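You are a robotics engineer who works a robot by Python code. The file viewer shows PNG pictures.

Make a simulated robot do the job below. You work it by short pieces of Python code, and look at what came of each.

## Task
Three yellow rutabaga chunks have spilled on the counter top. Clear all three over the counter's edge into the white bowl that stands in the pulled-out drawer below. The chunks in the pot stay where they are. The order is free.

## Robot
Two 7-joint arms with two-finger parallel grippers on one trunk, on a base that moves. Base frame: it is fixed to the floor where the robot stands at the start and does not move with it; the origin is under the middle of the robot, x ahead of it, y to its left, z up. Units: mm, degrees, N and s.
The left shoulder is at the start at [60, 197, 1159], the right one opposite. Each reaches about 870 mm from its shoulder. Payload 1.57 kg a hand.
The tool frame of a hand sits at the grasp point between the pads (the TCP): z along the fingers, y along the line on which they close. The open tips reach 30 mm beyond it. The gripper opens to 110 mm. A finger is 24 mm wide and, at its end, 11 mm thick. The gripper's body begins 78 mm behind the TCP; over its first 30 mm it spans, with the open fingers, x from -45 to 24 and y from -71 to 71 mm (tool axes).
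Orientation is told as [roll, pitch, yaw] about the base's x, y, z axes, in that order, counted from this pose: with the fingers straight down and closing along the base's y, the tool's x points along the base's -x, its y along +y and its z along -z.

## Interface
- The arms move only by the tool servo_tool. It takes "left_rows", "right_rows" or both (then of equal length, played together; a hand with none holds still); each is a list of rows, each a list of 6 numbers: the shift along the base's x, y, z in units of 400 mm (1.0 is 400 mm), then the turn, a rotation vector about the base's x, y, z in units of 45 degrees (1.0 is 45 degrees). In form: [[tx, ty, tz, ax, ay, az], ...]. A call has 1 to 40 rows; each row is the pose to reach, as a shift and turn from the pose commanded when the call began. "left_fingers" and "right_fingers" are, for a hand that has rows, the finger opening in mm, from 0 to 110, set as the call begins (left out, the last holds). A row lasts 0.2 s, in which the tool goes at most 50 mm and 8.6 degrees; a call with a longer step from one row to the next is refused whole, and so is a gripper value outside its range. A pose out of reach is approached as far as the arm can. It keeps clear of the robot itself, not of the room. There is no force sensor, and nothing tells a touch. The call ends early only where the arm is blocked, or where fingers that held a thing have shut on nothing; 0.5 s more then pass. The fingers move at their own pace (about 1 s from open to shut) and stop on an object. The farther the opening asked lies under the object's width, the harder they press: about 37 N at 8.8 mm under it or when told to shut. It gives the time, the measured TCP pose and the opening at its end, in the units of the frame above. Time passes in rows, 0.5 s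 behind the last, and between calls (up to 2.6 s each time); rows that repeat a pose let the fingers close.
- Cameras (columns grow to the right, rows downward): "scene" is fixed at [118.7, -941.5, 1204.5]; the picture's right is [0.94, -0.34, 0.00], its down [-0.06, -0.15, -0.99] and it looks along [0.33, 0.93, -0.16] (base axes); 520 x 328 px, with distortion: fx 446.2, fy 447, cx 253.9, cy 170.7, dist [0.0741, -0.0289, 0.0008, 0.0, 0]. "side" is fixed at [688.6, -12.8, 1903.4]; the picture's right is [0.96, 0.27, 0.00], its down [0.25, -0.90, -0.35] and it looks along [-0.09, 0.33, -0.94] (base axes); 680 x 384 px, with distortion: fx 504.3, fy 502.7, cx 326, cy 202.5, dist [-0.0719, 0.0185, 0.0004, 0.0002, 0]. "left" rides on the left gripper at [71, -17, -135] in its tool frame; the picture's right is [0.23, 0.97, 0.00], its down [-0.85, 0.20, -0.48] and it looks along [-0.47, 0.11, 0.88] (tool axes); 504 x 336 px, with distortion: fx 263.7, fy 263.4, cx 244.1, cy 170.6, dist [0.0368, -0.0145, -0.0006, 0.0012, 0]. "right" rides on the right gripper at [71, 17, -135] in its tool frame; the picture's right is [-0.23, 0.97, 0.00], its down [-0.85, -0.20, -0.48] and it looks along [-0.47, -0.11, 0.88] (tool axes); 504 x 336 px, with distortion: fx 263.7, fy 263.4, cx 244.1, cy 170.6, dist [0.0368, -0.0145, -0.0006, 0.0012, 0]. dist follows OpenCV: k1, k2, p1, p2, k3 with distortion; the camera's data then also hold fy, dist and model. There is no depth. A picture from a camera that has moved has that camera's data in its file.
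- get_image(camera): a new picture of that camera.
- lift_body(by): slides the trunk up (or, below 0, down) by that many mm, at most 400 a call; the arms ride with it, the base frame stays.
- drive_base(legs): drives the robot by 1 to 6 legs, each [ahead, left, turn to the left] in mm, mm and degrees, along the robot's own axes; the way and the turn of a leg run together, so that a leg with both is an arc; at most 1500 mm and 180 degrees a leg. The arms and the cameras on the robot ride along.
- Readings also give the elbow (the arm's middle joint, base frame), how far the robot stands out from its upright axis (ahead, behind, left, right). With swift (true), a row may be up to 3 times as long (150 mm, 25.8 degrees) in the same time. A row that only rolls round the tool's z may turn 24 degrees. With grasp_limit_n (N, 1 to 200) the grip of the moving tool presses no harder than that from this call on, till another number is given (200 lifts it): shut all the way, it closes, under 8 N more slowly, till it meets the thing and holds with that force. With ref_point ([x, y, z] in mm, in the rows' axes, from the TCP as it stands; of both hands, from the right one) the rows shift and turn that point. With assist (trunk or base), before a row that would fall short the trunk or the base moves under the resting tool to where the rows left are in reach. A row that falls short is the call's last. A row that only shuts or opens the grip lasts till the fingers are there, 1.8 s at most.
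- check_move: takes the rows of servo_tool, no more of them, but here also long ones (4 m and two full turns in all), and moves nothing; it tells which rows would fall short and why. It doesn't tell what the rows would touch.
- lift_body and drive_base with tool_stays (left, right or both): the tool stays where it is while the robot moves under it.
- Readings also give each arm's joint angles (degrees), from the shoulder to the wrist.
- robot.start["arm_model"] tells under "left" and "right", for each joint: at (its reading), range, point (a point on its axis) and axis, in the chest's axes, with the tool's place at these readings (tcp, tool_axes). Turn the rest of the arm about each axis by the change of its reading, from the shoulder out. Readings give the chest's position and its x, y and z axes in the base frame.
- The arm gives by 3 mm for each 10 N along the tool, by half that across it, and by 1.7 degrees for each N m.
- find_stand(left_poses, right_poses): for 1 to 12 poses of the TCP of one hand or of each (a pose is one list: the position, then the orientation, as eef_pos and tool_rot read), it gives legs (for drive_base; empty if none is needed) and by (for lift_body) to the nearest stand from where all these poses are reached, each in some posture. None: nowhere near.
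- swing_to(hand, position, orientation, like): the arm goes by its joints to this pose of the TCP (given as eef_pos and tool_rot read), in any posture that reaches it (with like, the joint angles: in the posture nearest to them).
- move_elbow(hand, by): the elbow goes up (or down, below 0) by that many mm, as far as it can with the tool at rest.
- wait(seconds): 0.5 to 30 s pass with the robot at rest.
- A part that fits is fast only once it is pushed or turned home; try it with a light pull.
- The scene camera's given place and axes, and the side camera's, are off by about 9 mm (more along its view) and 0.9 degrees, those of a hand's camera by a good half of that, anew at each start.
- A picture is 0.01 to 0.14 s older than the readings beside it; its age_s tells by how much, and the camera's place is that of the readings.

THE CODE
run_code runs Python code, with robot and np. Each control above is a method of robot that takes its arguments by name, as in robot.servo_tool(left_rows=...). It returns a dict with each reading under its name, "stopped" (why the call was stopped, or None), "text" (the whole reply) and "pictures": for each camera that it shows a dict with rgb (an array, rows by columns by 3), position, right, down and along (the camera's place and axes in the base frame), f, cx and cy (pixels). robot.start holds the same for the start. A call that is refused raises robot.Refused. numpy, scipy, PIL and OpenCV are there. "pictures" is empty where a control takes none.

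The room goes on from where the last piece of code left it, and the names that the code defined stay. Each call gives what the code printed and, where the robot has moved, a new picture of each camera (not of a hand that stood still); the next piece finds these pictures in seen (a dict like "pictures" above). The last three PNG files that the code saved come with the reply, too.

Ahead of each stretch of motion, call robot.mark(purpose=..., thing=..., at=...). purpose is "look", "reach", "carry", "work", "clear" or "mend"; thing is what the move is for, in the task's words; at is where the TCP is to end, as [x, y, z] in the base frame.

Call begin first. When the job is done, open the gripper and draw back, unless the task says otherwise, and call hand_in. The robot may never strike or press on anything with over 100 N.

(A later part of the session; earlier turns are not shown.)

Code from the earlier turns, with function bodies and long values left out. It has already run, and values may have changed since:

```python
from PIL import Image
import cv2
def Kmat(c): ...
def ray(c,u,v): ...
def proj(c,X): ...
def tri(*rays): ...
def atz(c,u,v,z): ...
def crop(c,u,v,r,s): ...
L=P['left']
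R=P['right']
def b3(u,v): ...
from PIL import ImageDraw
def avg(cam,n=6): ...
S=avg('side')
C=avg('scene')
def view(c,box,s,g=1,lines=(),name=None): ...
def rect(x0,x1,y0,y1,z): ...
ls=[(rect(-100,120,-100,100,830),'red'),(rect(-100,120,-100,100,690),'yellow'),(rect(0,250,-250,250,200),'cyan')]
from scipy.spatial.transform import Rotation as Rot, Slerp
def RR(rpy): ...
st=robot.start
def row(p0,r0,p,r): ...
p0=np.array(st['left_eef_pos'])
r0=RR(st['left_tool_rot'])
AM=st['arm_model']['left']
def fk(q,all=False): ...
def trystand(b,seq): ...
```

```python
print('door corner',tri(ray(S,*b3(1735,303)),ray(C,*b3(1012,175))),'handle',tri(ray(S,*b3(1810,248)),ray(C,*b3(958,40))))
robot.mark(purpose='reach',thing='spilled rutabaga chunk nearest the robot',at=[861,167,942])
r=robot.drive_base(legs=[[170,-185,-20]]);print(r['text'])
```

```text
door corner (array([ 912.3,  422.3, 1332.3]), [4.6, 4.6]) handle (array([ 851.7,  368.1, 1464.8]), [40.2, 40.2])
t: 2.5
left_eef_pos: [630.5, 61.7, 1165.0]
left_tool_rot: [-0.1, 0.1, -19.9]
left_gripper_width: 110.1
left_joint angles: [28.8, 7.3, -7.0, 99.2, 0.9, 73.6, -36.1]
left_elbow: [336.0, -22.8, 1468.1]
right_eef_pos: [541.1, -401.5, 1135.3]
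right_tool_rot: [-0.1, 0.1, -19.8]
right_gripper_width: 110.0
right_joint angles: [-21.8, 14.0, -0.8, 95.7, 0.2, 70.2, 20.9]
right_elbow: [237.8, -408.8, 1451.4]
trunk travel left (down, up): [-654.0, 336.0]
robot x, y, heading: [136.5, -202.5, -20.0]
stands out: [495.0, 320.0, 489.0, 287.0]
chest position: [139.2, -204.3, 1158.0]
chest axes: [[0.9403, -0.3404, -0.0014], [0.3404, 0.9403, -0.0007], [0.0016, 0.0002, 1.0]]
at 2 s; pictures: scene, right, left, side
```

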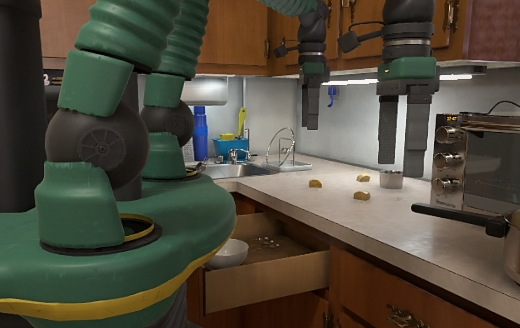

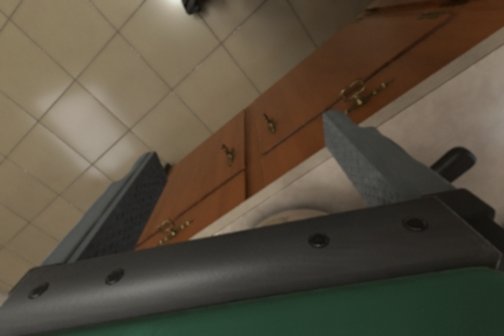

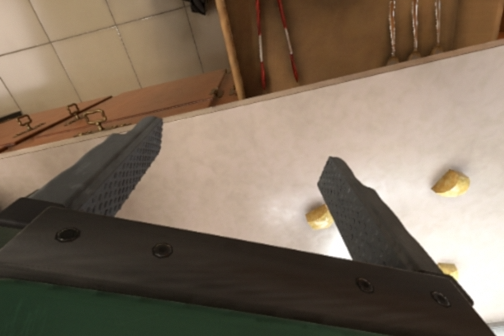

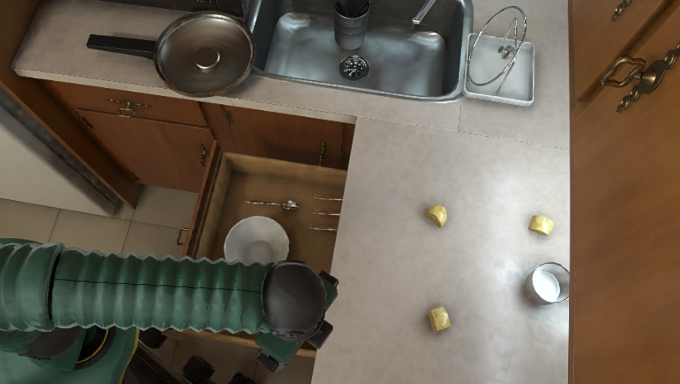

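```python
R1=seen['right'];L1=avg('left',4);C1=seen['scene'];S1=seen['side']
print('handle tip',tri(ray(R1,466,154),ray(C,*b3(1242,622))))
print('pot rim',[atz(R1,u,v,z) for z in (1000,1020) for u,v in [(257,224),(297,209),(328,213)]])
print('A',tri(ray(L1,451,183),ray(S,*b3(1310,648)),ray(C,*b3(946,550))),atz(L1,451,183,920))
print('C',tri(ray(L1,320,217),ray(S,*b3(1318,957)),ray(C,*b3(1085,587))),atz(L1,320,217,920))
print(proj(R1,[(770,-422,1105),(748,-484,1105),(793,-360,1105)]),proj(C,[(770,-422,1105),(748,-484,1105),(793,-360,1105)]))
view(C,(380,60,520,328),4,.7,[([(770,-422,1105)],'red'),([(793,-360,1105)],'red')],'a.png')
view(R1,(180,100,504,260),4,.7,[],'b.png')
view(L1,(280,140,504,300),6,1,[],'c.png')
```

```text
handle tip (array([ 730.6, -213.1,  984.1]), [3.7, 3.7])
pot rim [array([ 680.2, -470.1, 1000. ]), array([ 687. , -414.5, 1000. ]), array([ 714. , -384.3, 1000. ]), array([ 665.5, -461.9, 1020. ]), array([ 671.8, -410.5, 1020. ]), array([ 696.9, -382.5, 1020. ])]
A (array([816.5, 372.8, 922.9]), [6.1, 4.8, 6.5]) [825.4 380.8 920. ]
C (array([863.8, 168. , 920.8]), [6.4, 4.3, 7.9]) [872.7 170.1 920. ]
[[345.97522433 327.40194811]
 [283.47204748 335.49255705]
 [412.91635847 319.60652397]] [[532.29378484 159.88416999]
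 [561.44299884 166.31340511]
 [508.6255954  154.53649044]]
at 2 s; pictures: a.png, b.png, c.png
```

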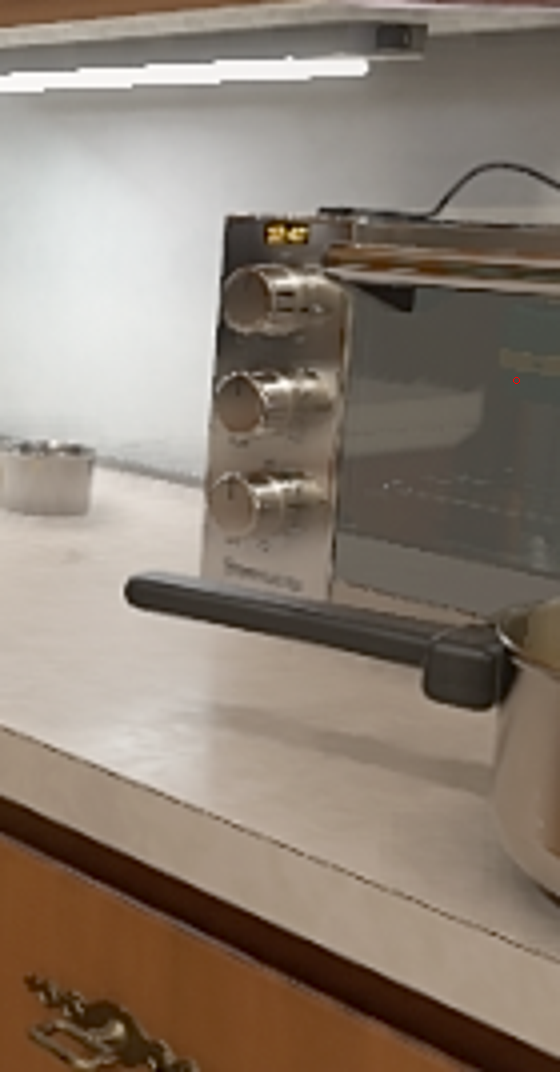

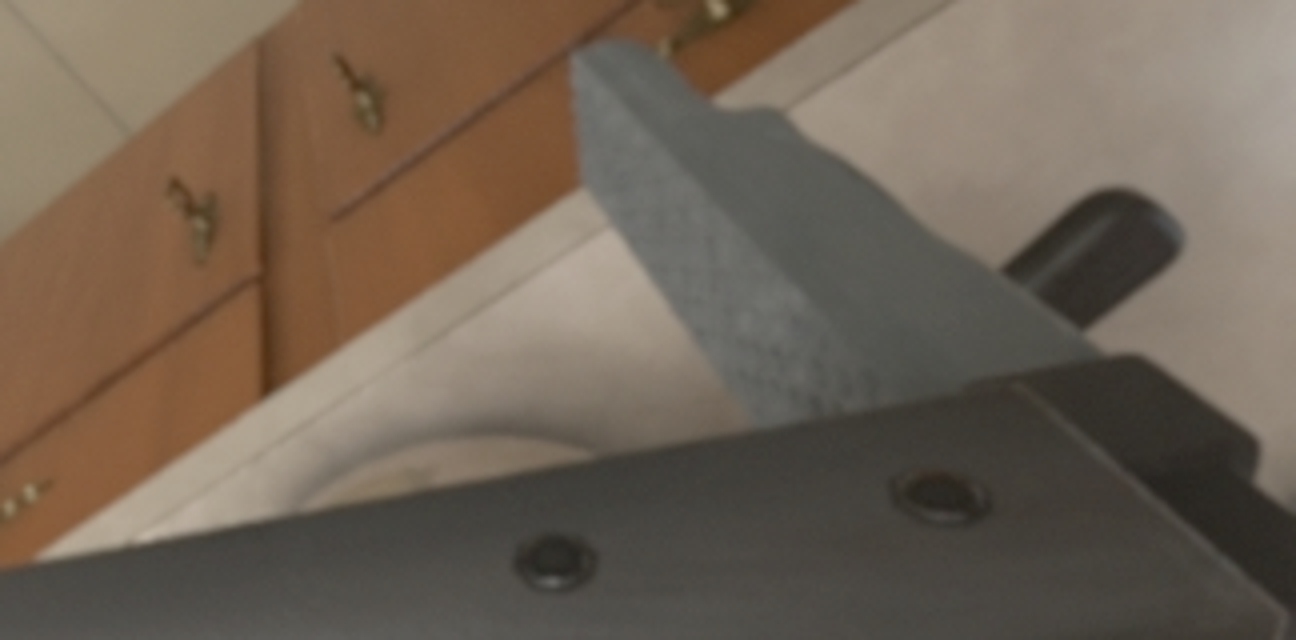

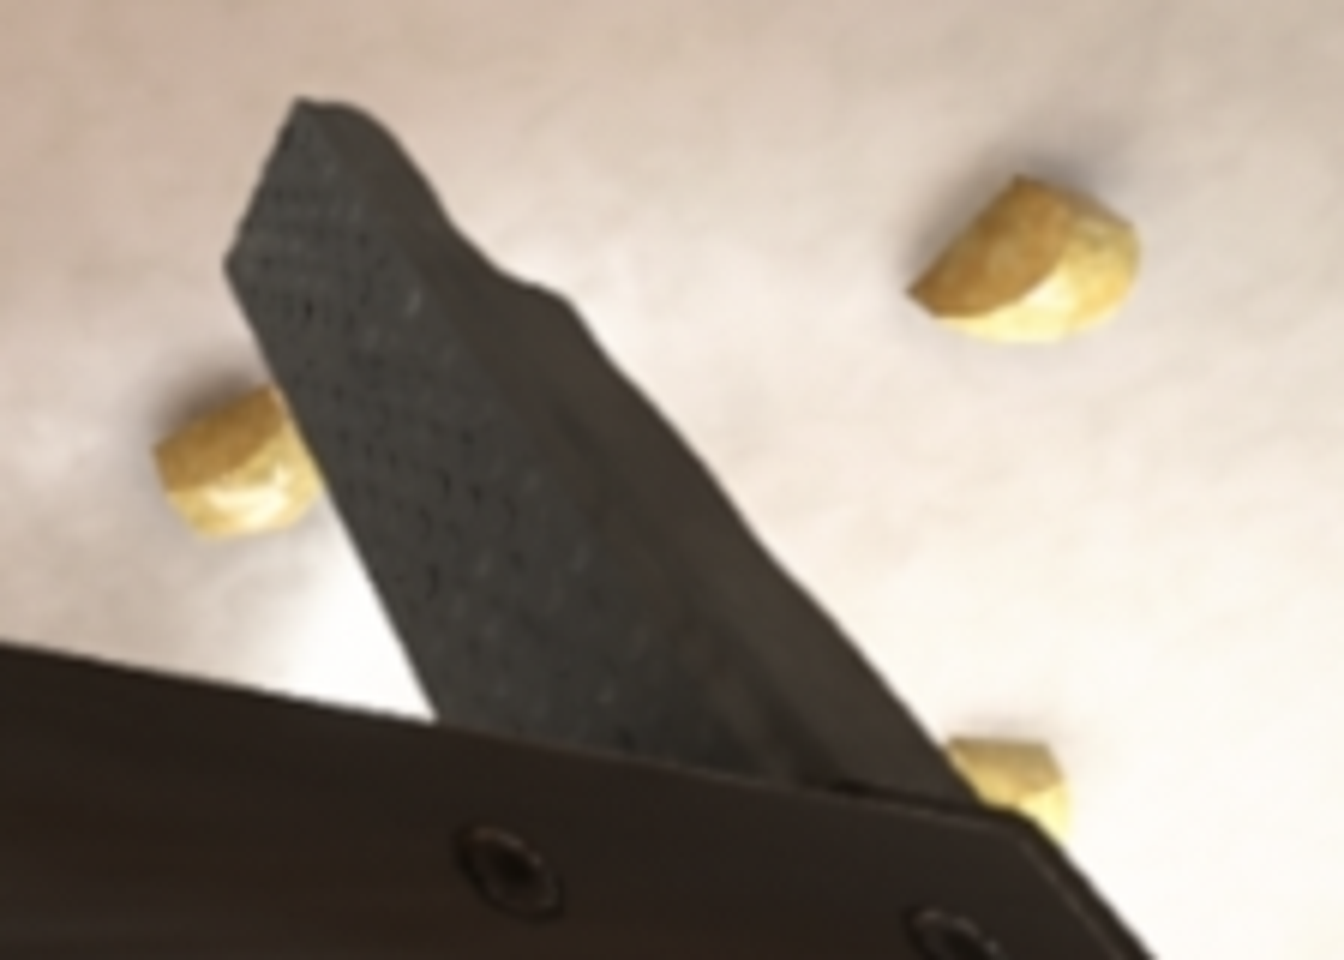

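```python
from scipy.ndimage import gaussian_filter1d
cur=r
def plan(way,start=None,step=42,ang=7.5,smooth=18,ramp=2.5):
    p=np.array(cur['left_eef_pos']);ro=RR(cur['left_tool_rot'])
    if start is not None: p,ro=np.array(start[0],float),RR(start[1])
    Ps=np.array([p]+[w[0] for w in way],float);Rs=Rot.concatenate([ro]+[RR(w[1]) for w in way])
    V=(Rs*ro.inv()).as_rotvec(degrees=True)
    seg=np.maximum(np.linalg.norm(np.diff(Ps,axis=0),axis=1),np.linalg.norm(np.diff(V,axis=0),axis=1)*step/ang)
    s=np.r_[0,np.cumsum(seg)];ss=np.linspace(0,s[-1],max(int(s[-1]),8))
    X=np.stack([np.interp(ss,s,c) for c in np.c_[Ps-p,V].T],1)
    if len(way)>1:
        k=min(4*smooth,len(X)-1);Xp=np.pad(X,((k,k),(0,0)),mode='reflect',reflect_type='odd')
        X=gaussian_filter1d(Xp,k/4,axis=0)[k:-k]
    n=2
    while True:
        t=np.arange(n)+.5;v=np.minimum(1,np.minimum(t,n-t)/ramp)
        if v.sum()*step>=s[-1]:break
        n+=1
    u=np.cumsum(v)/v.sum()*s[-1]
    Y=np.stack([np.interp(u,ss,c) for c in X.T],1);Y[-1]=np.r_[Ps[-1]-p,V[-1]]
    return (Y/[400,400,400,45,45,45]).tolist()
def show(r):
    print({k:r[k] for k in ('stopped','t','left_eef_pos','left_tool_rot','left_gripper_width','left_joint angles','left_elbow','right_eef_pos','robot x, y, heading','chest position')})
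def go(way,fingers=None,limit=None,**kw):
    global cur
    a=dict(left_rows=plan(way,**kw))
    if fingers is not None:a['left_fingers']=fingers
    if limit is not None:a['grasp_limit_n']=limit
    cur=robot.servo_tool(**a);show(cur);return cur
robot.mark(purpose='reach',thing='spilled rutabaga chunk nearest the robot',at=[864,168,943])
go([((610,195,1020),(0,0,-57))],fingers=70)
if not cur['stopped']:
    L2=avg('left',4)
    d=Rot.from_euler('z',20,degrees=True).apply([365-136.5,-225+202.5,0])
    cur=robot.drive_base(legs=[[float(d[0]),float(d[1]),0]]);show(cur)
```

```text
{'stopped': None, 't': 5.1, 'left_eef_pos': [608.4, 194.4, 1024.3], 'left_tool_rot': [0.1, 0.1, -57.0], 'left_gripper_width': 70.0, 'left_joint angles': [46.8, 22.6, -8.4, 106.1, 3.8, 51.4, -94.0], 'left_elbow': [392.9, 36.0, 1430.4], 'right_eef_pos': [542.8, -400.7, 1137.2], 'robot x, y, heading': [136.6, -202.1, -20.0], 'chest position': [140.1, -202.7, 1157.7]}
{'stopped': None, 't': 7.5, 'left_eef_pos': [834.5, 175.1, 1023.1], 'left_tool_rot': [0.1, -0.1, -57.0], 'left_gripper_width': 70.0, 'left_joint angles': [47.0, 22.6, -8.3, 106.0, 4.2, 51.5, -94.3], 'left_elbow': [619.0, 12.9, 1432.2], 'right_eef_pos': [768.4, -420.0, 1136.3], 'robot x, y, heading': [366.7, -227.7, -19.7], 'chest position': [366.0, -223.7, 1160.3]}
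at 7 s; pictures: scene, right, left, side
```

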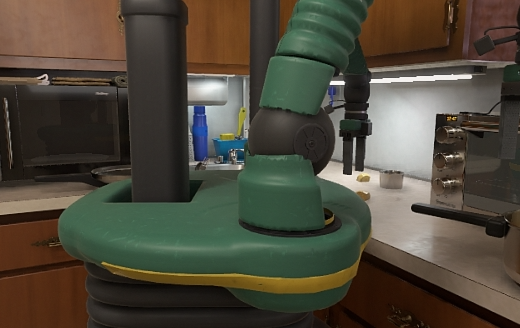

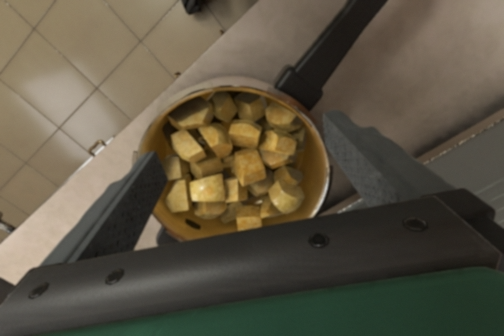

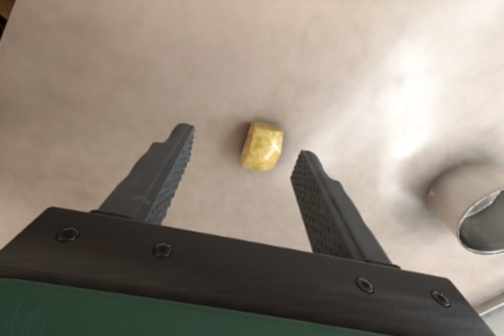

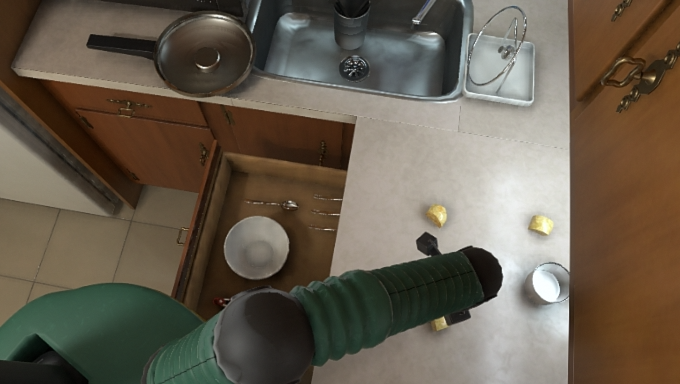

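```python
L3=avg('left',4);C3=avg('scene',4);S3=avg('side',3)
def tool2base(r,pts):
    return np.array(r['left_eef_pos'])+RR(r['left_tool_rot']).apply(np.array(pts,float)*[-1,1,-1])
def tips(r):
    w=r['left_gripper_width']/2
    return [(tool2base(r,[(-12,s*w,0),(-12,s*w,30),(12,s*w,30),(12,s*w,0)]),'red') for s in (-1,1)]
view(L2,(0,0,504,336),3,1,[],'a.png')
view(L3,(160,90,340,210),8,1,tips(cur)+[([(864,168,921)],'blue')],'b.png')
view(C3,(330,130,410,210),12,1,tips(cur),'c.png')
print(L2['position'],L3['position'])
```

```text
[ 556.   245.3 1157.6] [ 781.8  225.1 1157.4]
at 7 s; pictures: a.png, b.png, c.png
```

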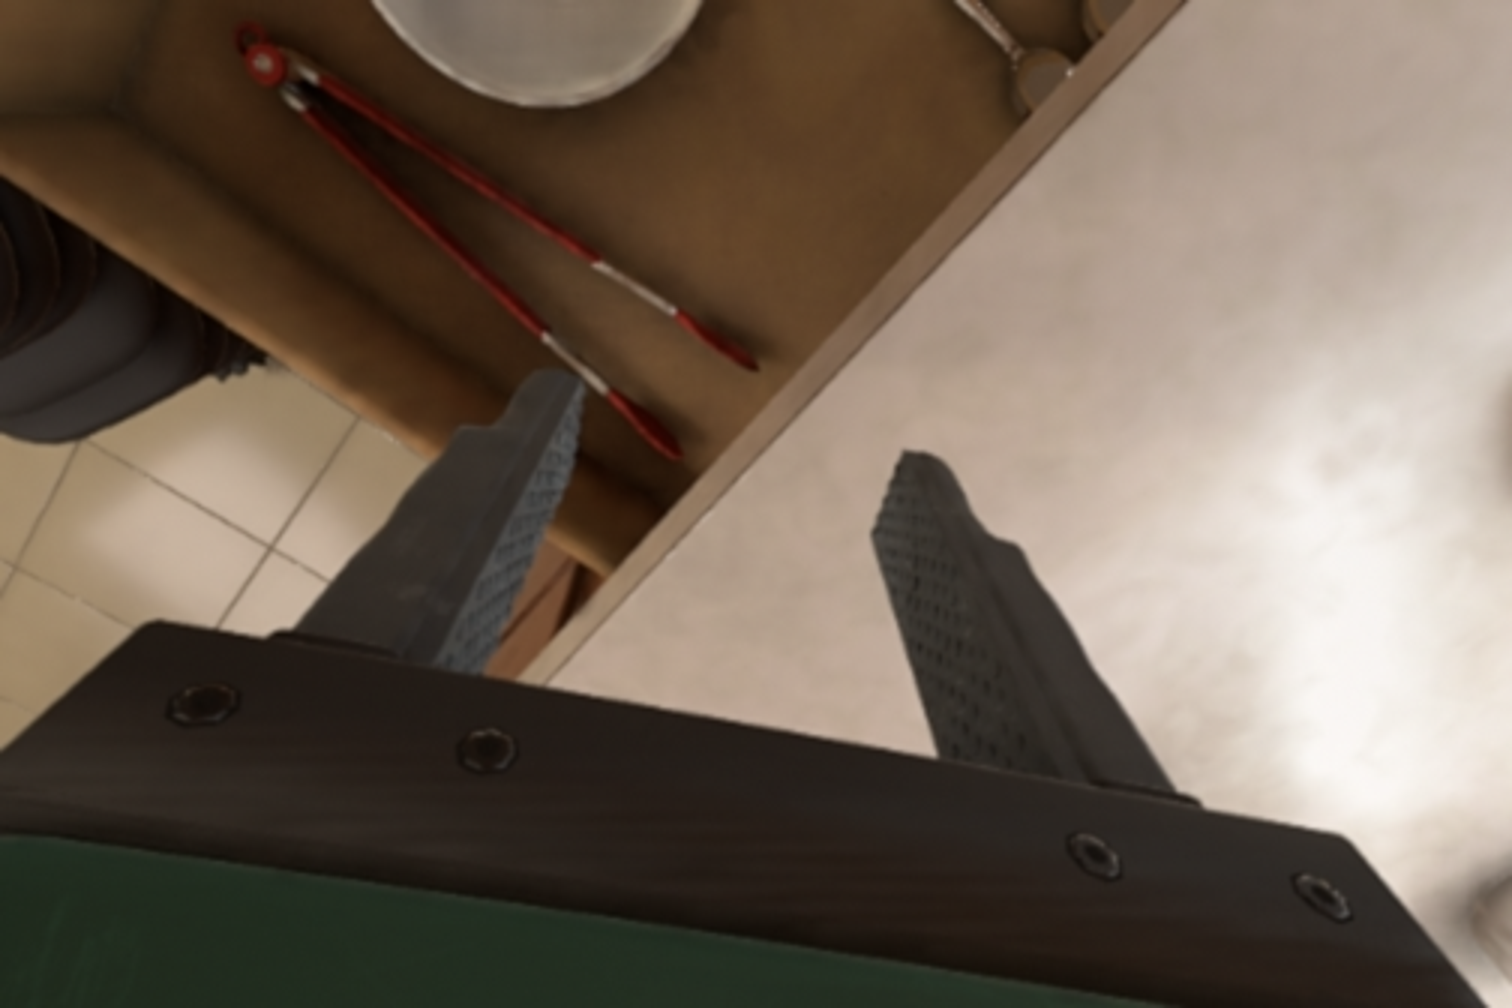

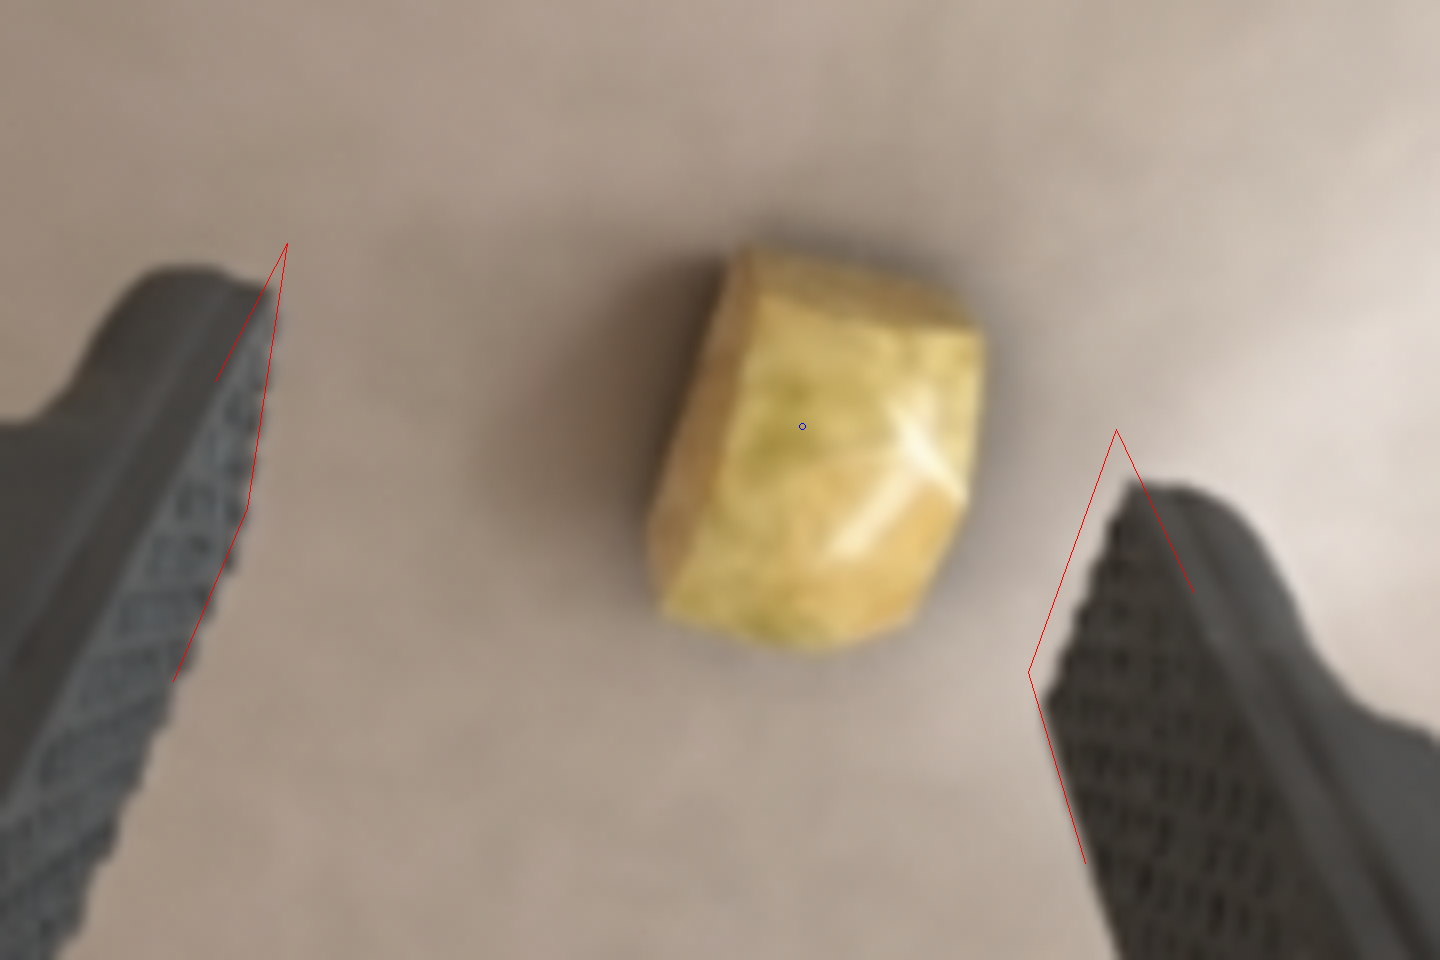

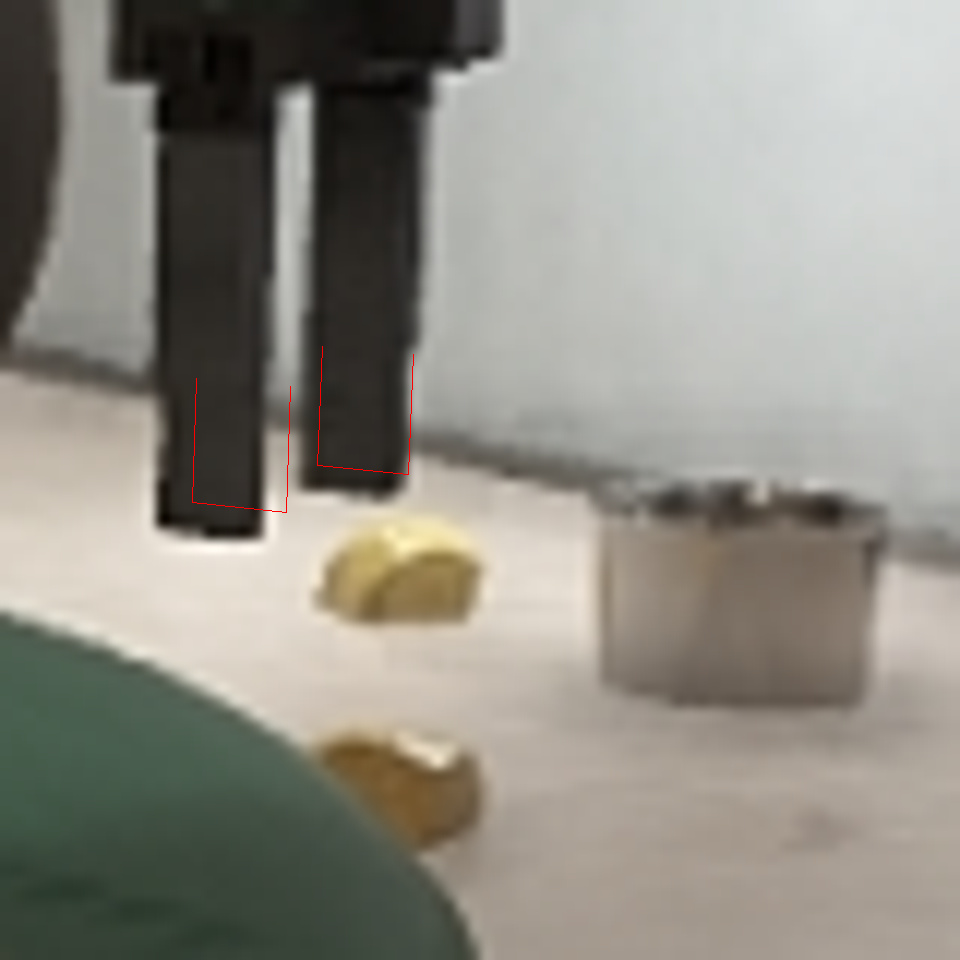

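```python
def fix(c,du,dv):
    c=dict(c);c['cx']=c['cx']+du;c['cy']=c['cy']+dv;return c
fL=lambda c:fix(c,.7,4)
Cf=fix(C,-1.5,2);L3f=fL(L3)
def px(box,s,u,v): return (box[0]+u/s-.5,box[1]+v/s-.5)
bx=(160,90)
print('centre',tri(ray(L3f,*px(bx,8,815,450)),ray(Cf,*b3(1085,587))),tri(ray(L3f,*px(bx,8,815,450)),ray(fL(L1),320,217)))
print('far-left base corner',tri(ray(L3f,*px(bx,8,738,243)),ray(Cf,*px((341,175),12,1108-960,768-480))))
print('near base corner',tri(ray(L3f,*px(bx,8,645,540)),ray(Cf,*px((341,175),12,1252-960,790-480))),tri(ray(L3f,*px(bx,8,645,540)),ray(fL(L1),*px((280,140),6,152,450))))
for p,z in [((738,243),913),((645,540),913),((945,285),913),((985,335),922),((968,500),930),((915,622),924),((662,612),924)]:print(atz(L3f,*px(bx,8,*p),z))
print('A',[atz(fL(L1),*px((280,140),6,*p),913) for p in [(908,292),(1020,175),(1125,222)]])
print('A ctr',tri(ray(fL(L1),451,183),ray(Cf,*b3(946,550)),ray(S,*b3(1310,648))))
print('bowl',tri(ray(fL(L),142,92),ray(Cf,*b3(667,738))),[atz(fL(L2),*b3(*p),792) for p in [(375,0),(450,80),(550,106),(640,75),(700,0)]])
def circ(P):
    P=np.array(P)[:,:2];x=np.linalg.lstsq(np.c_[2*P,np.ones(len(P))],(P**2).sum(1),rcond=None)[0];return x[:2].round(1),np.sqrt(x[2]+x[0]**2+x[1]**2).round(1)
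print(circ([atz(fL(L2),*b3(*p),792) for p in [(375,0),(450,80),(550,106),(640,75),(700,0)]]),circ([atz(fL(L),*b3(*p),792) for p in [(303,262),(400,157),(549,295),(490,393),(385,388),(490,192),(325,192)]]))
```

```text
centre (array([862.5, 170.1, 923.1]), [0.6, 0.6]) (array([864.3, 169. , 919.1]), [0.1, 0.1])
far-left base corner (array([839.8, 178.9, 913.4]), [0.8, 0.8])
near base corner (array([859. , 144.8, 914.1]), [1.5, 1.5]) (array([860.8, 143.5, 912.6]), [0.1, 0.1])
[840.6 178.5 913. ]
[860.8 143.5 913. ]
[861.5 192.8 913. ]
[866.4 193.5 922. ]
[877.8 180.2 930. ]
[888.4 163.6 924. ]
[865.7 141.9 924. ]
A [array([828.7, 353.2, 913. ]), array([794.1, 374.6, 913. ]), array([812.4, 405.8, 913. ])]
A ctr (array([814.5, 369.4, 927.2]), [3.3, 0.9, 4.1])
bowl (array([448.1, 236.6, 792.6]), [3.3, 3.3]) [array([439.4, 168.4, 792. ]), array([474.7, 167.4, 792. ]), array([507.9, 189.1, 792. ]), array([525.8, 223.4, 792. ]), array([525., 258., 792.])]
(array([455.9, 237.7]), np.float64(71.7)) (array([452.6, 237.8]), np.float64(74.5))
at 7 s; pictures: none, as the robot has not moved
```

```python
def grip(w,limit=None):
    global cur
    a=dict(left_rows=[[0]*6],left_fingers=w)
    if limit:a['grasp_limit_n']=limit
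    cur=robot.servo_tool(**a);show(cur)
robot.mark(purpose='reach',thing='first spilled rutabaga chunk',at=[863,169,947])
go([((863,169.5,985),(0,0,-58)),((863,169.5,947),(0,0,-58))],step=32)
if not cur['stopped'] and np.linalg.norm(np.array(cur['left_eef_pos'])-[863,169.5,947])<7: grip(0,12)
```

```text
{'stopped': None, 't': 9.0, 'left_eef_pos': [862.8, 167.3, 948.8], 'left_tool_rot': [0.0, 0.0, -57.6], 'left_gripper_width': 70.0, 'left_joint angles': [46.0, 34.1, -6.5, 103.6, 5.4, 42.6, -93.2], 'left_elbow': [668.9, 32.4, 1398.9], 'right_eef_pos': [769.2, -421.2, 1136.1], 'robot x, y, heading': [366.6, -227.8, -19.7], 'chest position': [366.5, -223.9, 1160.3]}
{'stopped': None, 't': 12.0, 'left_eef_pos': [863.5, 168.7, 948.7], 'left_tool_rot': [-0.1, 0.1, -57.6], 'left_gripper_width': 31.6, 'left_joint angles': [45.9, 34.1, -6.5, 103.5, 5.2, 42.7, -93.0], 'left_elbow': [668.9, 32.4, 1398.9], 'right_eef_pos': [769.0, -421.4, 1136.1], 'robot x, y, heading': [366.6, -227.8, -19.7], 'chest position': [366.3, -224.2, 1160.4]}
at 12 s; pictures: scene, left, side
```

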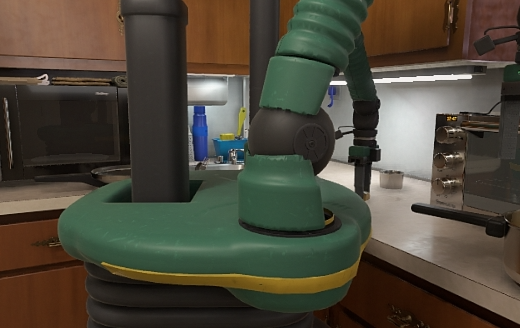

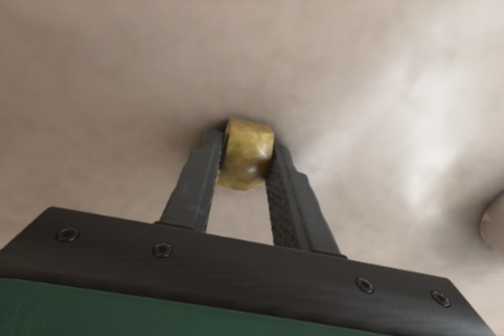

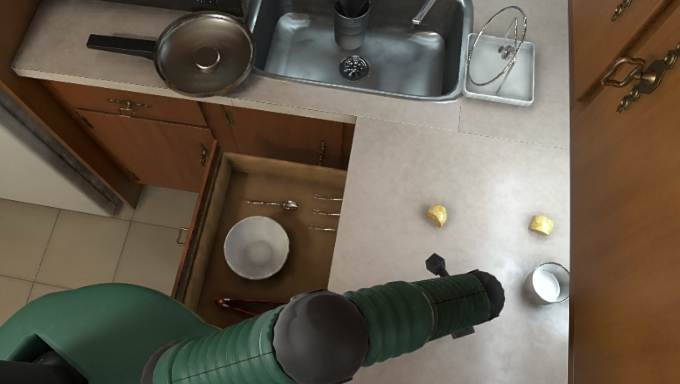

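```python
BO=(-7,3,-30)
way=[((860,169,995),(0,0,-58)),((560,245,990),BO),((460,240,915),BO),((452,237,850),BO)]
ck=robot.check_move(left_rows=plan(way))['text'];print(ck)
if 'every row' in ck:
    robot.mark(purpose='carry',thing='first rutabaga chunk to the white bowl',at=[452,237,780])
    go(way)
```

```text
every row is in reach
{'stopped': None, 't': 16.2, 'left_eef_pos': [451.2, 236.6, 848.5], 'left_tool_rot': [-6.7, 3.2, -30.3], 'left_gripper_width': 31.5, 'left_joint angles': [97.7, 38.3, -15.6, 131.1, 12.6, 16.2, -132.9], 'left_elbow': [523.4, 156.7, 1382.9], 'right_eef_pos': [768.9, -421.1, 1136.2], 'robot x, y, heading': [366.6, -227.8, -19.7], 'chest position': [366.1, -223.6, 1157.9]}
at 16 s; pictures: scene, left, side
```

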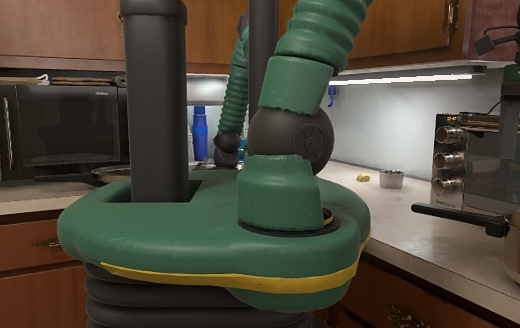

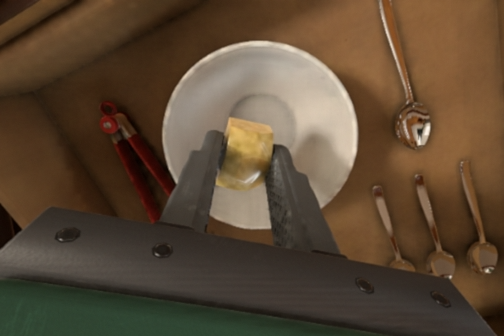

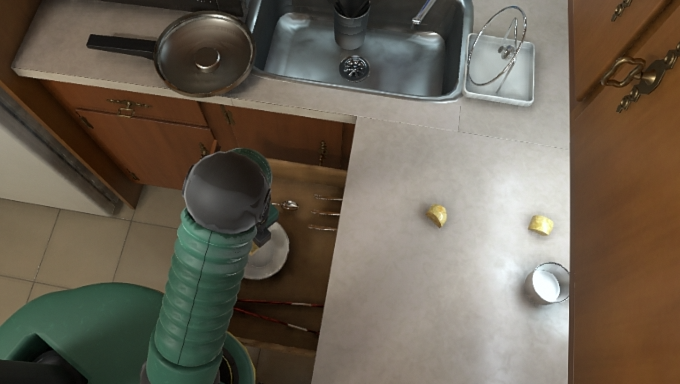

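```python
L4=fL(avg('left',4))
rim=[(162,133),(258,40),(358,130),(255,229),(190,68),(329,67),(333,198)]
for z in (785,790,795): print(z,circ([atz(L4,*p,z) for p in rim]))
print(tri(ray(L4,260,122),ray(fL(L),*b3(452,262)),ray(R,*b3(1203,96)),ray(S,*b3(778,762))))
for z in (730,740,750): print(atz(L4,260,122,z),atz(L4,260,94,z))
print('spoon',tri(ray(L4,414,126),ray(fL(L),*b3(640,362)),ray(R,*b3(1440,100))))
view(L4,(140,20,380,250),4,1,[([(453,237,740)],'blue')],'a.png')
```

```text
785 (array([455.8, 239.4]), np.float64(77.4))
790 (array([454.3, 240.2]), np.float64(75.5))
795 (array([452.8, 240.9]), np.float64(73.6))
(array([449.3, 237.6, 729.7]), [5.0, 4.3, 3.4, 5.1])
[446.8 242.2 730. ] [421.5 249.1 730. ]
[444.8 243.2 740. ] [420.5 249.9 740. ]
[442.8 244.3 750. ] [419.5 250.7 750. ]
spoon (array([484.6, 372.3, 738. ]), [1.2, 0.3, 1.3])
at 16 s; pictures: a.png
```

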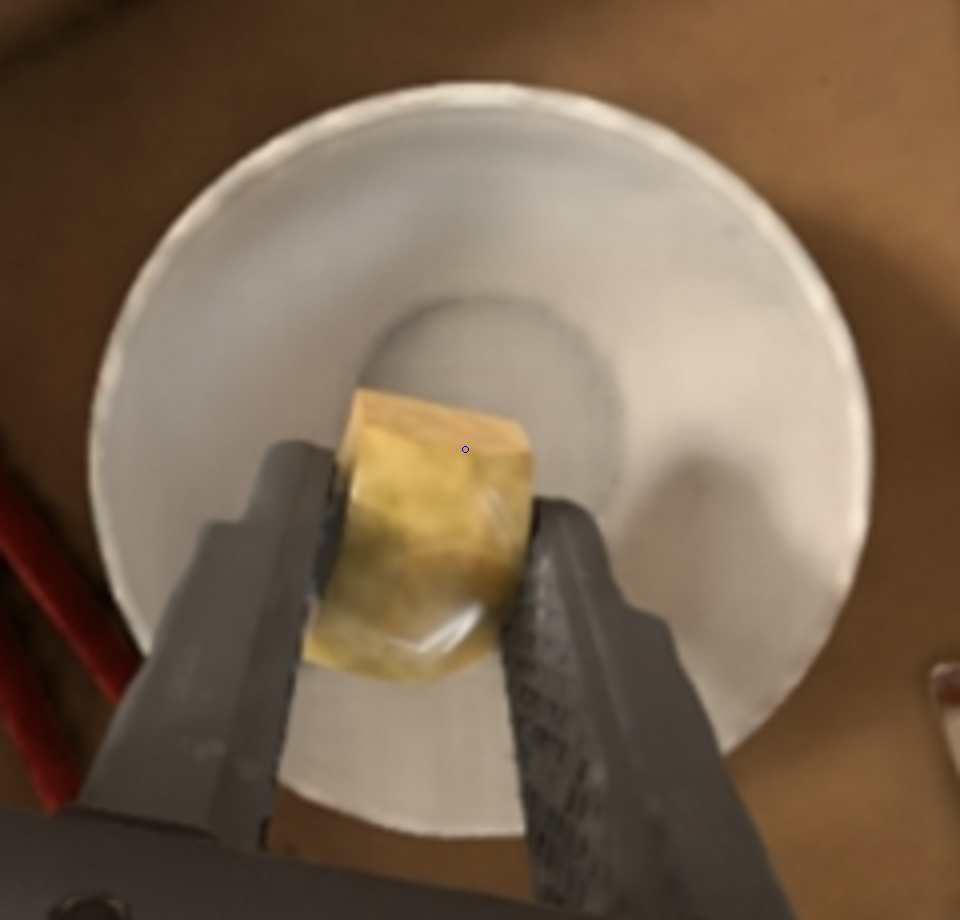

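```python
robot.mark(purpose='carry',thing='first rutabaga chunk to the white bowl',at=[461,238,780])
go([((461,238,780),BO)],step=30)
if not cur['stopped']:
    robot.mark(purpose='clear',thing='first rutabaga chunk',at=[461,238,780])
    grip(46)
    L5=fL(robot.get_image(camera='left')['pictures']['left']);view(L5,(0,0,504,336),2,1,[],'a.png')
    way=[((465,244,900),BO),((520,280,1005),(-4,2,-30)),((806,376,1015),(0,0,-32))]
    ck=robot.check_move(left_rows=plan(way))['text'];print(ck)
    if 'every row' in ck:
        robot.mark(purpose='reach',thing='second spilled rutabaga chunk',at=[816,374,947])
        go(way,fingers=56)
```

```text
{'stopped': None, 't': 17.5, 'left_eef_pos': [461.4, 239.0, 780.7], 'left_tool_rot': [-7.2, 2.9, -30.0], 'left_gripper_width': 31.5, 'left_joint angles': [100.2, 51.2, -10.2, 125.9, 14.3, 8.6, -131.2], 'left_elbow': [524.8, 200.6, 1326.0], 'right_eef_pos': [769.1, -420.9, 1136.1], 'robot x, y, heading': [366.6, -227.8, -19.7], 'chest position': [366.3, -223.3, 1157.9]}
{'stopped': None, 't': 18.3, 'left_eef_pos': [461.2, 238.6, 781.0], 'left_tool_rot': [-7.2, 2.9, -30.0], 'left_gripper_width': 45.3, 'left_joint angles': [100.1, 51.2, -10.2, 126.0, 14.3, 8.6, -131.1], 'left_elbow': [525.4, 199.3, 1326.3], 'right_eef_pos': [768.8, -421.0, 1136.2], 'robot x, y, heading': [366.6, -227.8, -19.7], 'chest position': [366.1, -223.4, 1157.9]}
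every row is in reach
{'stopped': None, 't': 22.6, 'left_eef_pos': [804.7, 377.0, 1012.2], 'left_tool_rot': [-0.1, -0.2, -31.9], 'left_gripper_width': 55.4, 'left_joint angles': [64.8, 45.0, -15.7, 70.9, 12.4, 65.8, -93.3], 'left_elbow': [653.7, 120.0, 1357.5], 'right_eef_pos': [769.2, -421.2, 1136.1], 'robot x, y, heading': [366.6, -227.8, -19.7], 'chest position': [367.2, -223.3, 1158.2]}
at 23 s; pictures: scene, left, side, a.png
```

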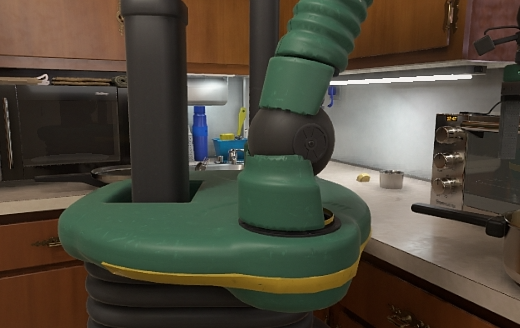

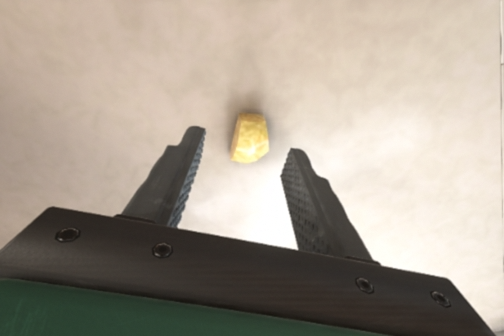

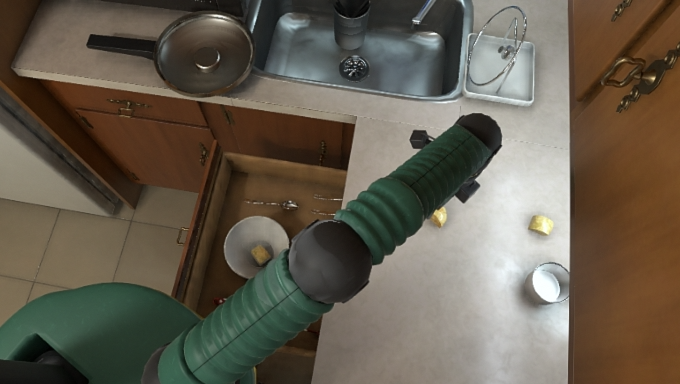

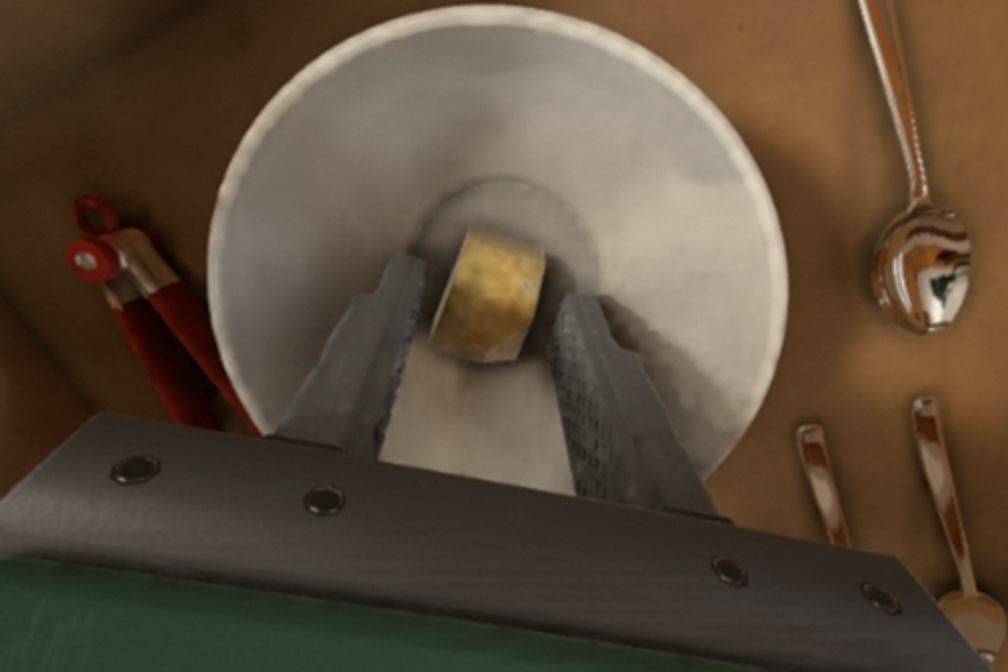

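```python
L6=fL(avg('left',5))
def ortho(c,ctr,z,r=40,s=10):
    xs=ctr[0]+(np.arange(2*r*s)/s-r);ys=ctr[1]-(np.arange(2*r*s)/s-r)
    X,Y=np.meshgrid(xs,ys);p=proj(c,np.c_[X.ravel(),Y.ravel(),np.full(X.size,z)]).astype(np.float32)
    im=Image.fromarray(cv2.remap(c['rgb'],p[:,0].reshape(X.shape),p[:,1].reshape(X.shape),cv2.INTER_CUBIC));d=ImageDraw.Draw(im)
    for i in range(-r,r+1,10):
        for j in range(-r,r+1,10):
            u,v=(i+r)*s,(j+r)*s;d.ellipse([u-2,v-2,u+2,v+2],fill='red' if i==j==0 else 'blue')
    return im
W=Image.new('RGB',(1600,800));W.paste(ortho(L6,(816,374),920),(0,0));W.paste(ortho(S,(816,374),920),(800,0));W.save('a.png')
W=Image.new('RGB',(1600,800));W.paste(ortho(S,(863,169),920),(0,0));W.paste(ortho(S,(1028,410),920),(800,0));W.save('b.png')
print('in bowl',atz(L5,244,148,748),atz(L5,252,133,733))
```

```text
in bowl [455.3 235.5 748. ] [450.1 241.3 733. ]
at 23 s; pictures: a.png, b.png
```

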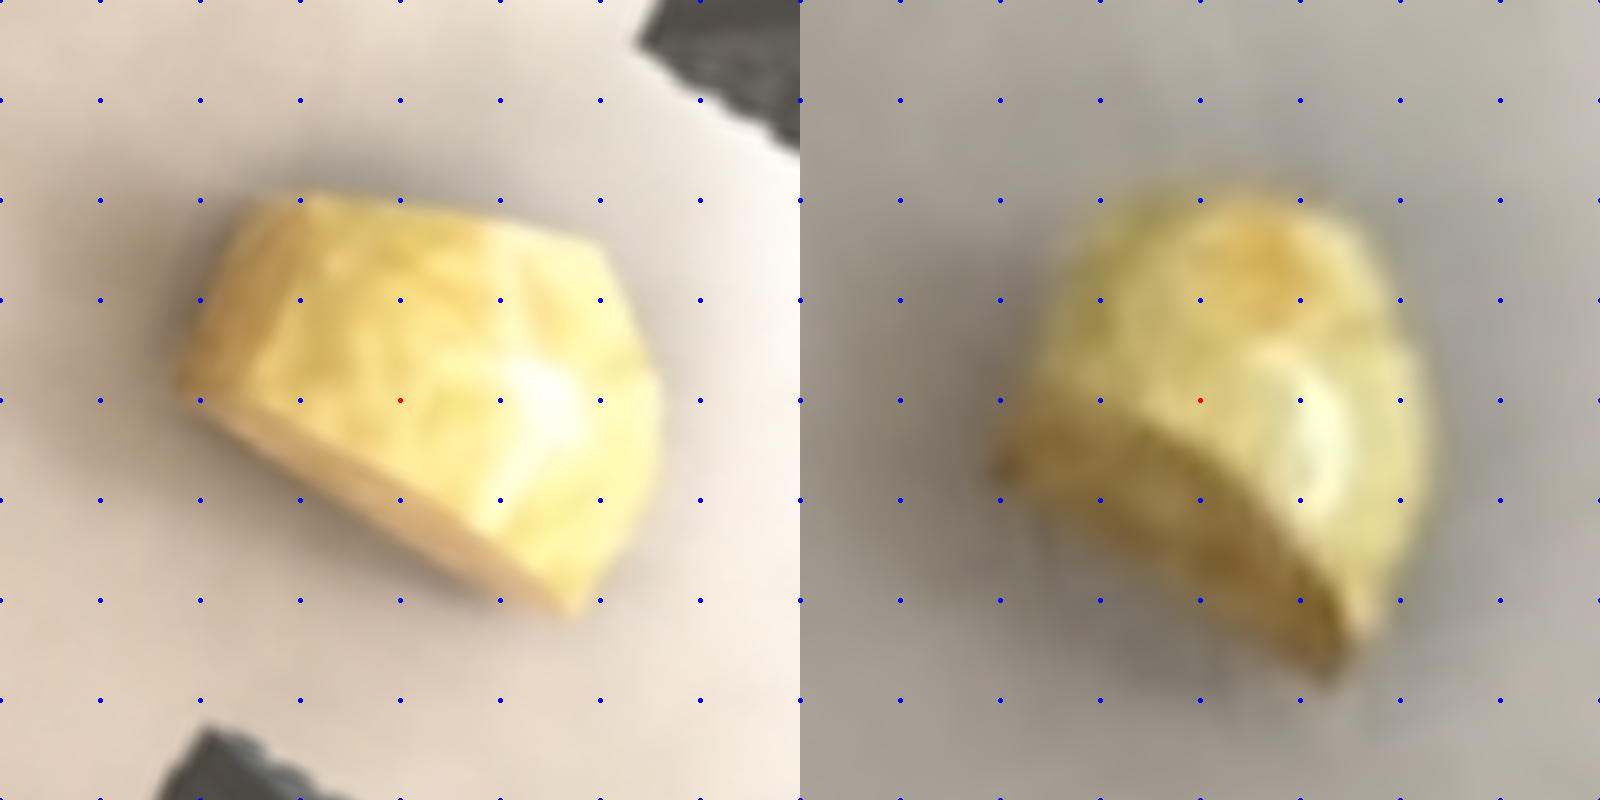

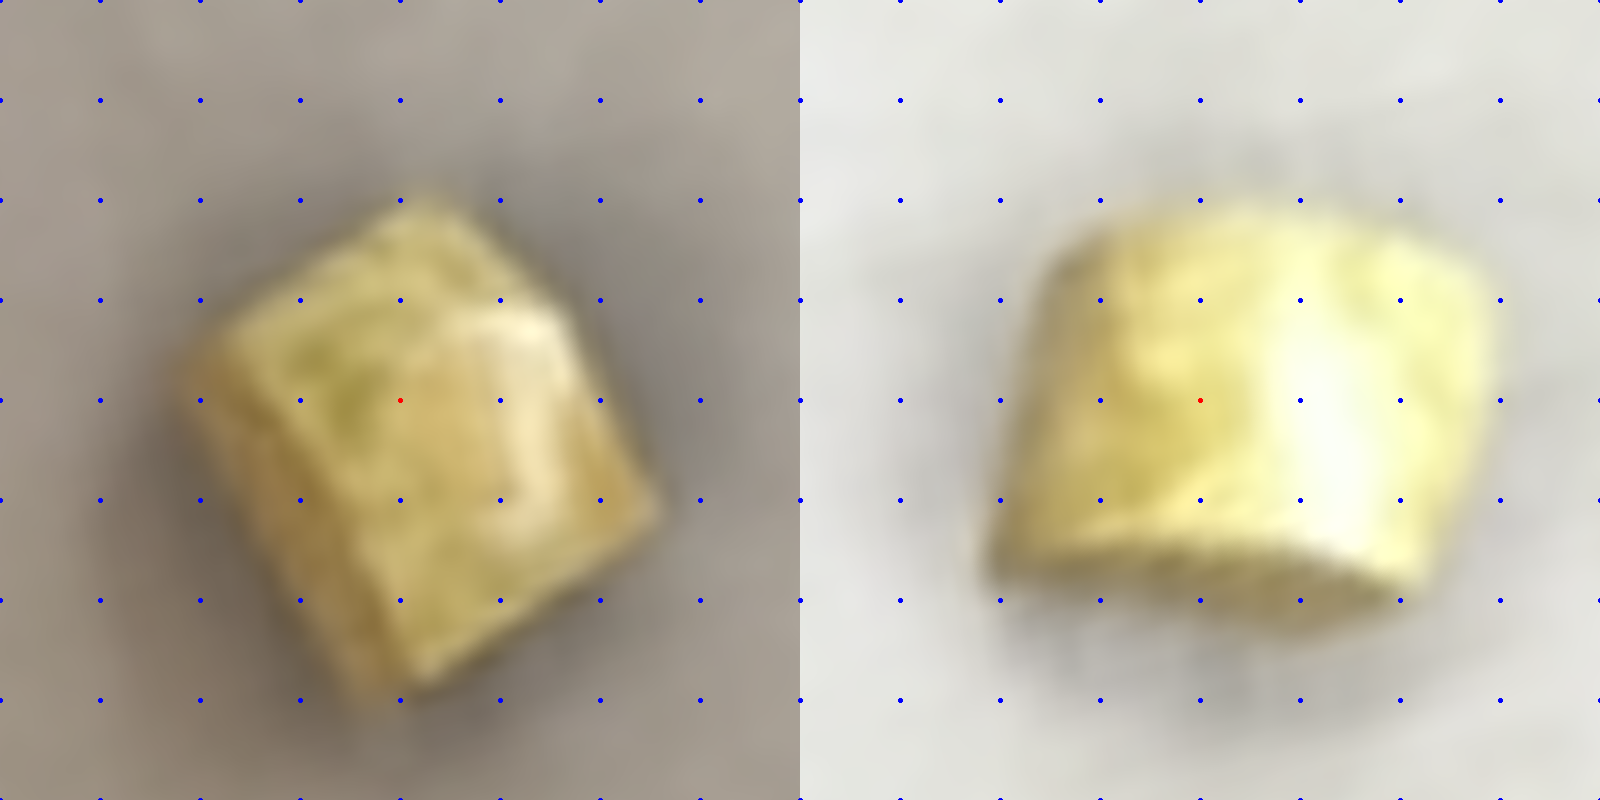

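```python
robot.mark(purpose='reach',thing='second spilled rutabaga chunk',at=[820,376,946])
go([((820,376.5,982),(0,0,-30)),((820,376.5,946),(0,0,-30))],step=32)
if not cur['stopped'] and np.linalg.norm(np.array(cur['left_eef_pos'])-[820,376.5,946])<7: grip(0,12)
```

```text
{'stopped': None, 't': 23.9, 'left_eef_pos': [819.9, 375.5, 947.9], 'left_tool_rot': [0.0, 0.0, -30.1], 'left_gripper_width': 55.4, 'left_joint angles': [63.9, 51.8, -14.7, 71.1, 13.5, 58.6, -90.5], 'left_elbow': [671.7, 131.6, 1325.3], 'right_eef_pos': [769.2, -421.2, 1136.1], 'robot x, y, heading': [366.6, -227.8, -19.7], 'chest position': [367.3, -223.2, 1158.2]}
{'stopped': None, 't': 26.5, 'left_eef_pos': [819.9, 375.9, 948.0], 'left_tool_rot': [-0.1, 0.0, -30.1], 'left_gripper_width': 29.4, 'left_joint angles': [63.9, 51.9, -14.7, 70.7, 13.4, 59.1, -90.5], 'left_elbow': [672.0, 132.9, 1323.0], 'right_eef_pos': [769.1, -421.3, 1136.0], 'robot x, y, heading': [366.6, -227.8, -19.7], 'chest position': [367.1, -223.5, 1158.3]}
at 27 s; pictures: scene, left, side
```

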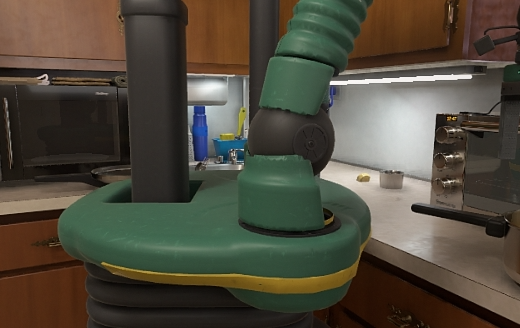

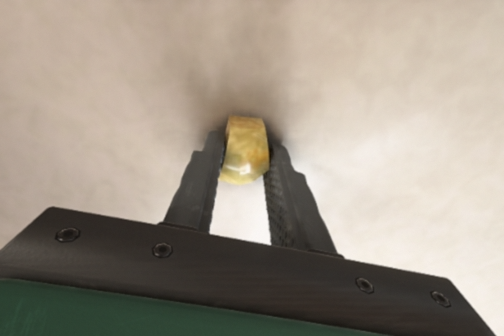

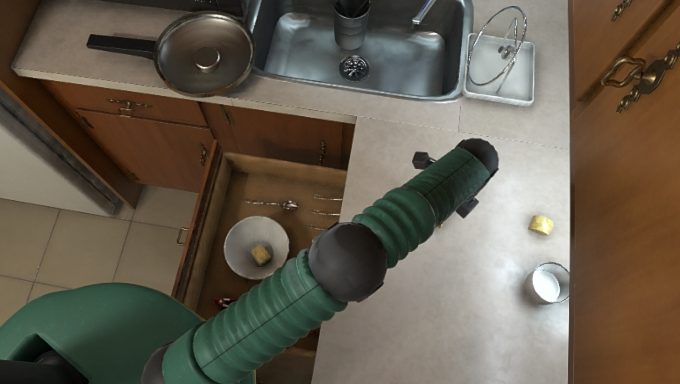

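```python
way=[((817,375,995),(0,0,-30)),((530,290,990),BO),((436,259,910),BO),((429,256,840),BO),((429,256,797),BO)]
ck=robot.check_move(left_rows=plan(way))['text'];print(ck)
if 'every row' in ck:
    robot.mark(purpose='carry',thing='second rutabaga chunk to the white bowl',at=[429,256,797])
    go(way)
```

```text
every row is in reach
{'stopped': None, 't': 30.8, 'left_eef_pos': [430.8, 257.2, 796.2], 'left_tool_rot': [-6.7, 3.2, -30.0], 'left_gripper_width': 27.7, 'left_joint angles': [104.0, 49.0, -12.3, 123.6, 14.7, 12.3, -136.9], 'left_elbow': [506.2, 194.7, 1339.8], 'right_eef_pos': [768.8, -421.0, 1136.2], 'robot x, y, heading': [366.6, -227.8, -19.7], 'chest position': [365.2, -223.5, 1158.2]}
at 31 s; pictures: scene, left, side
```

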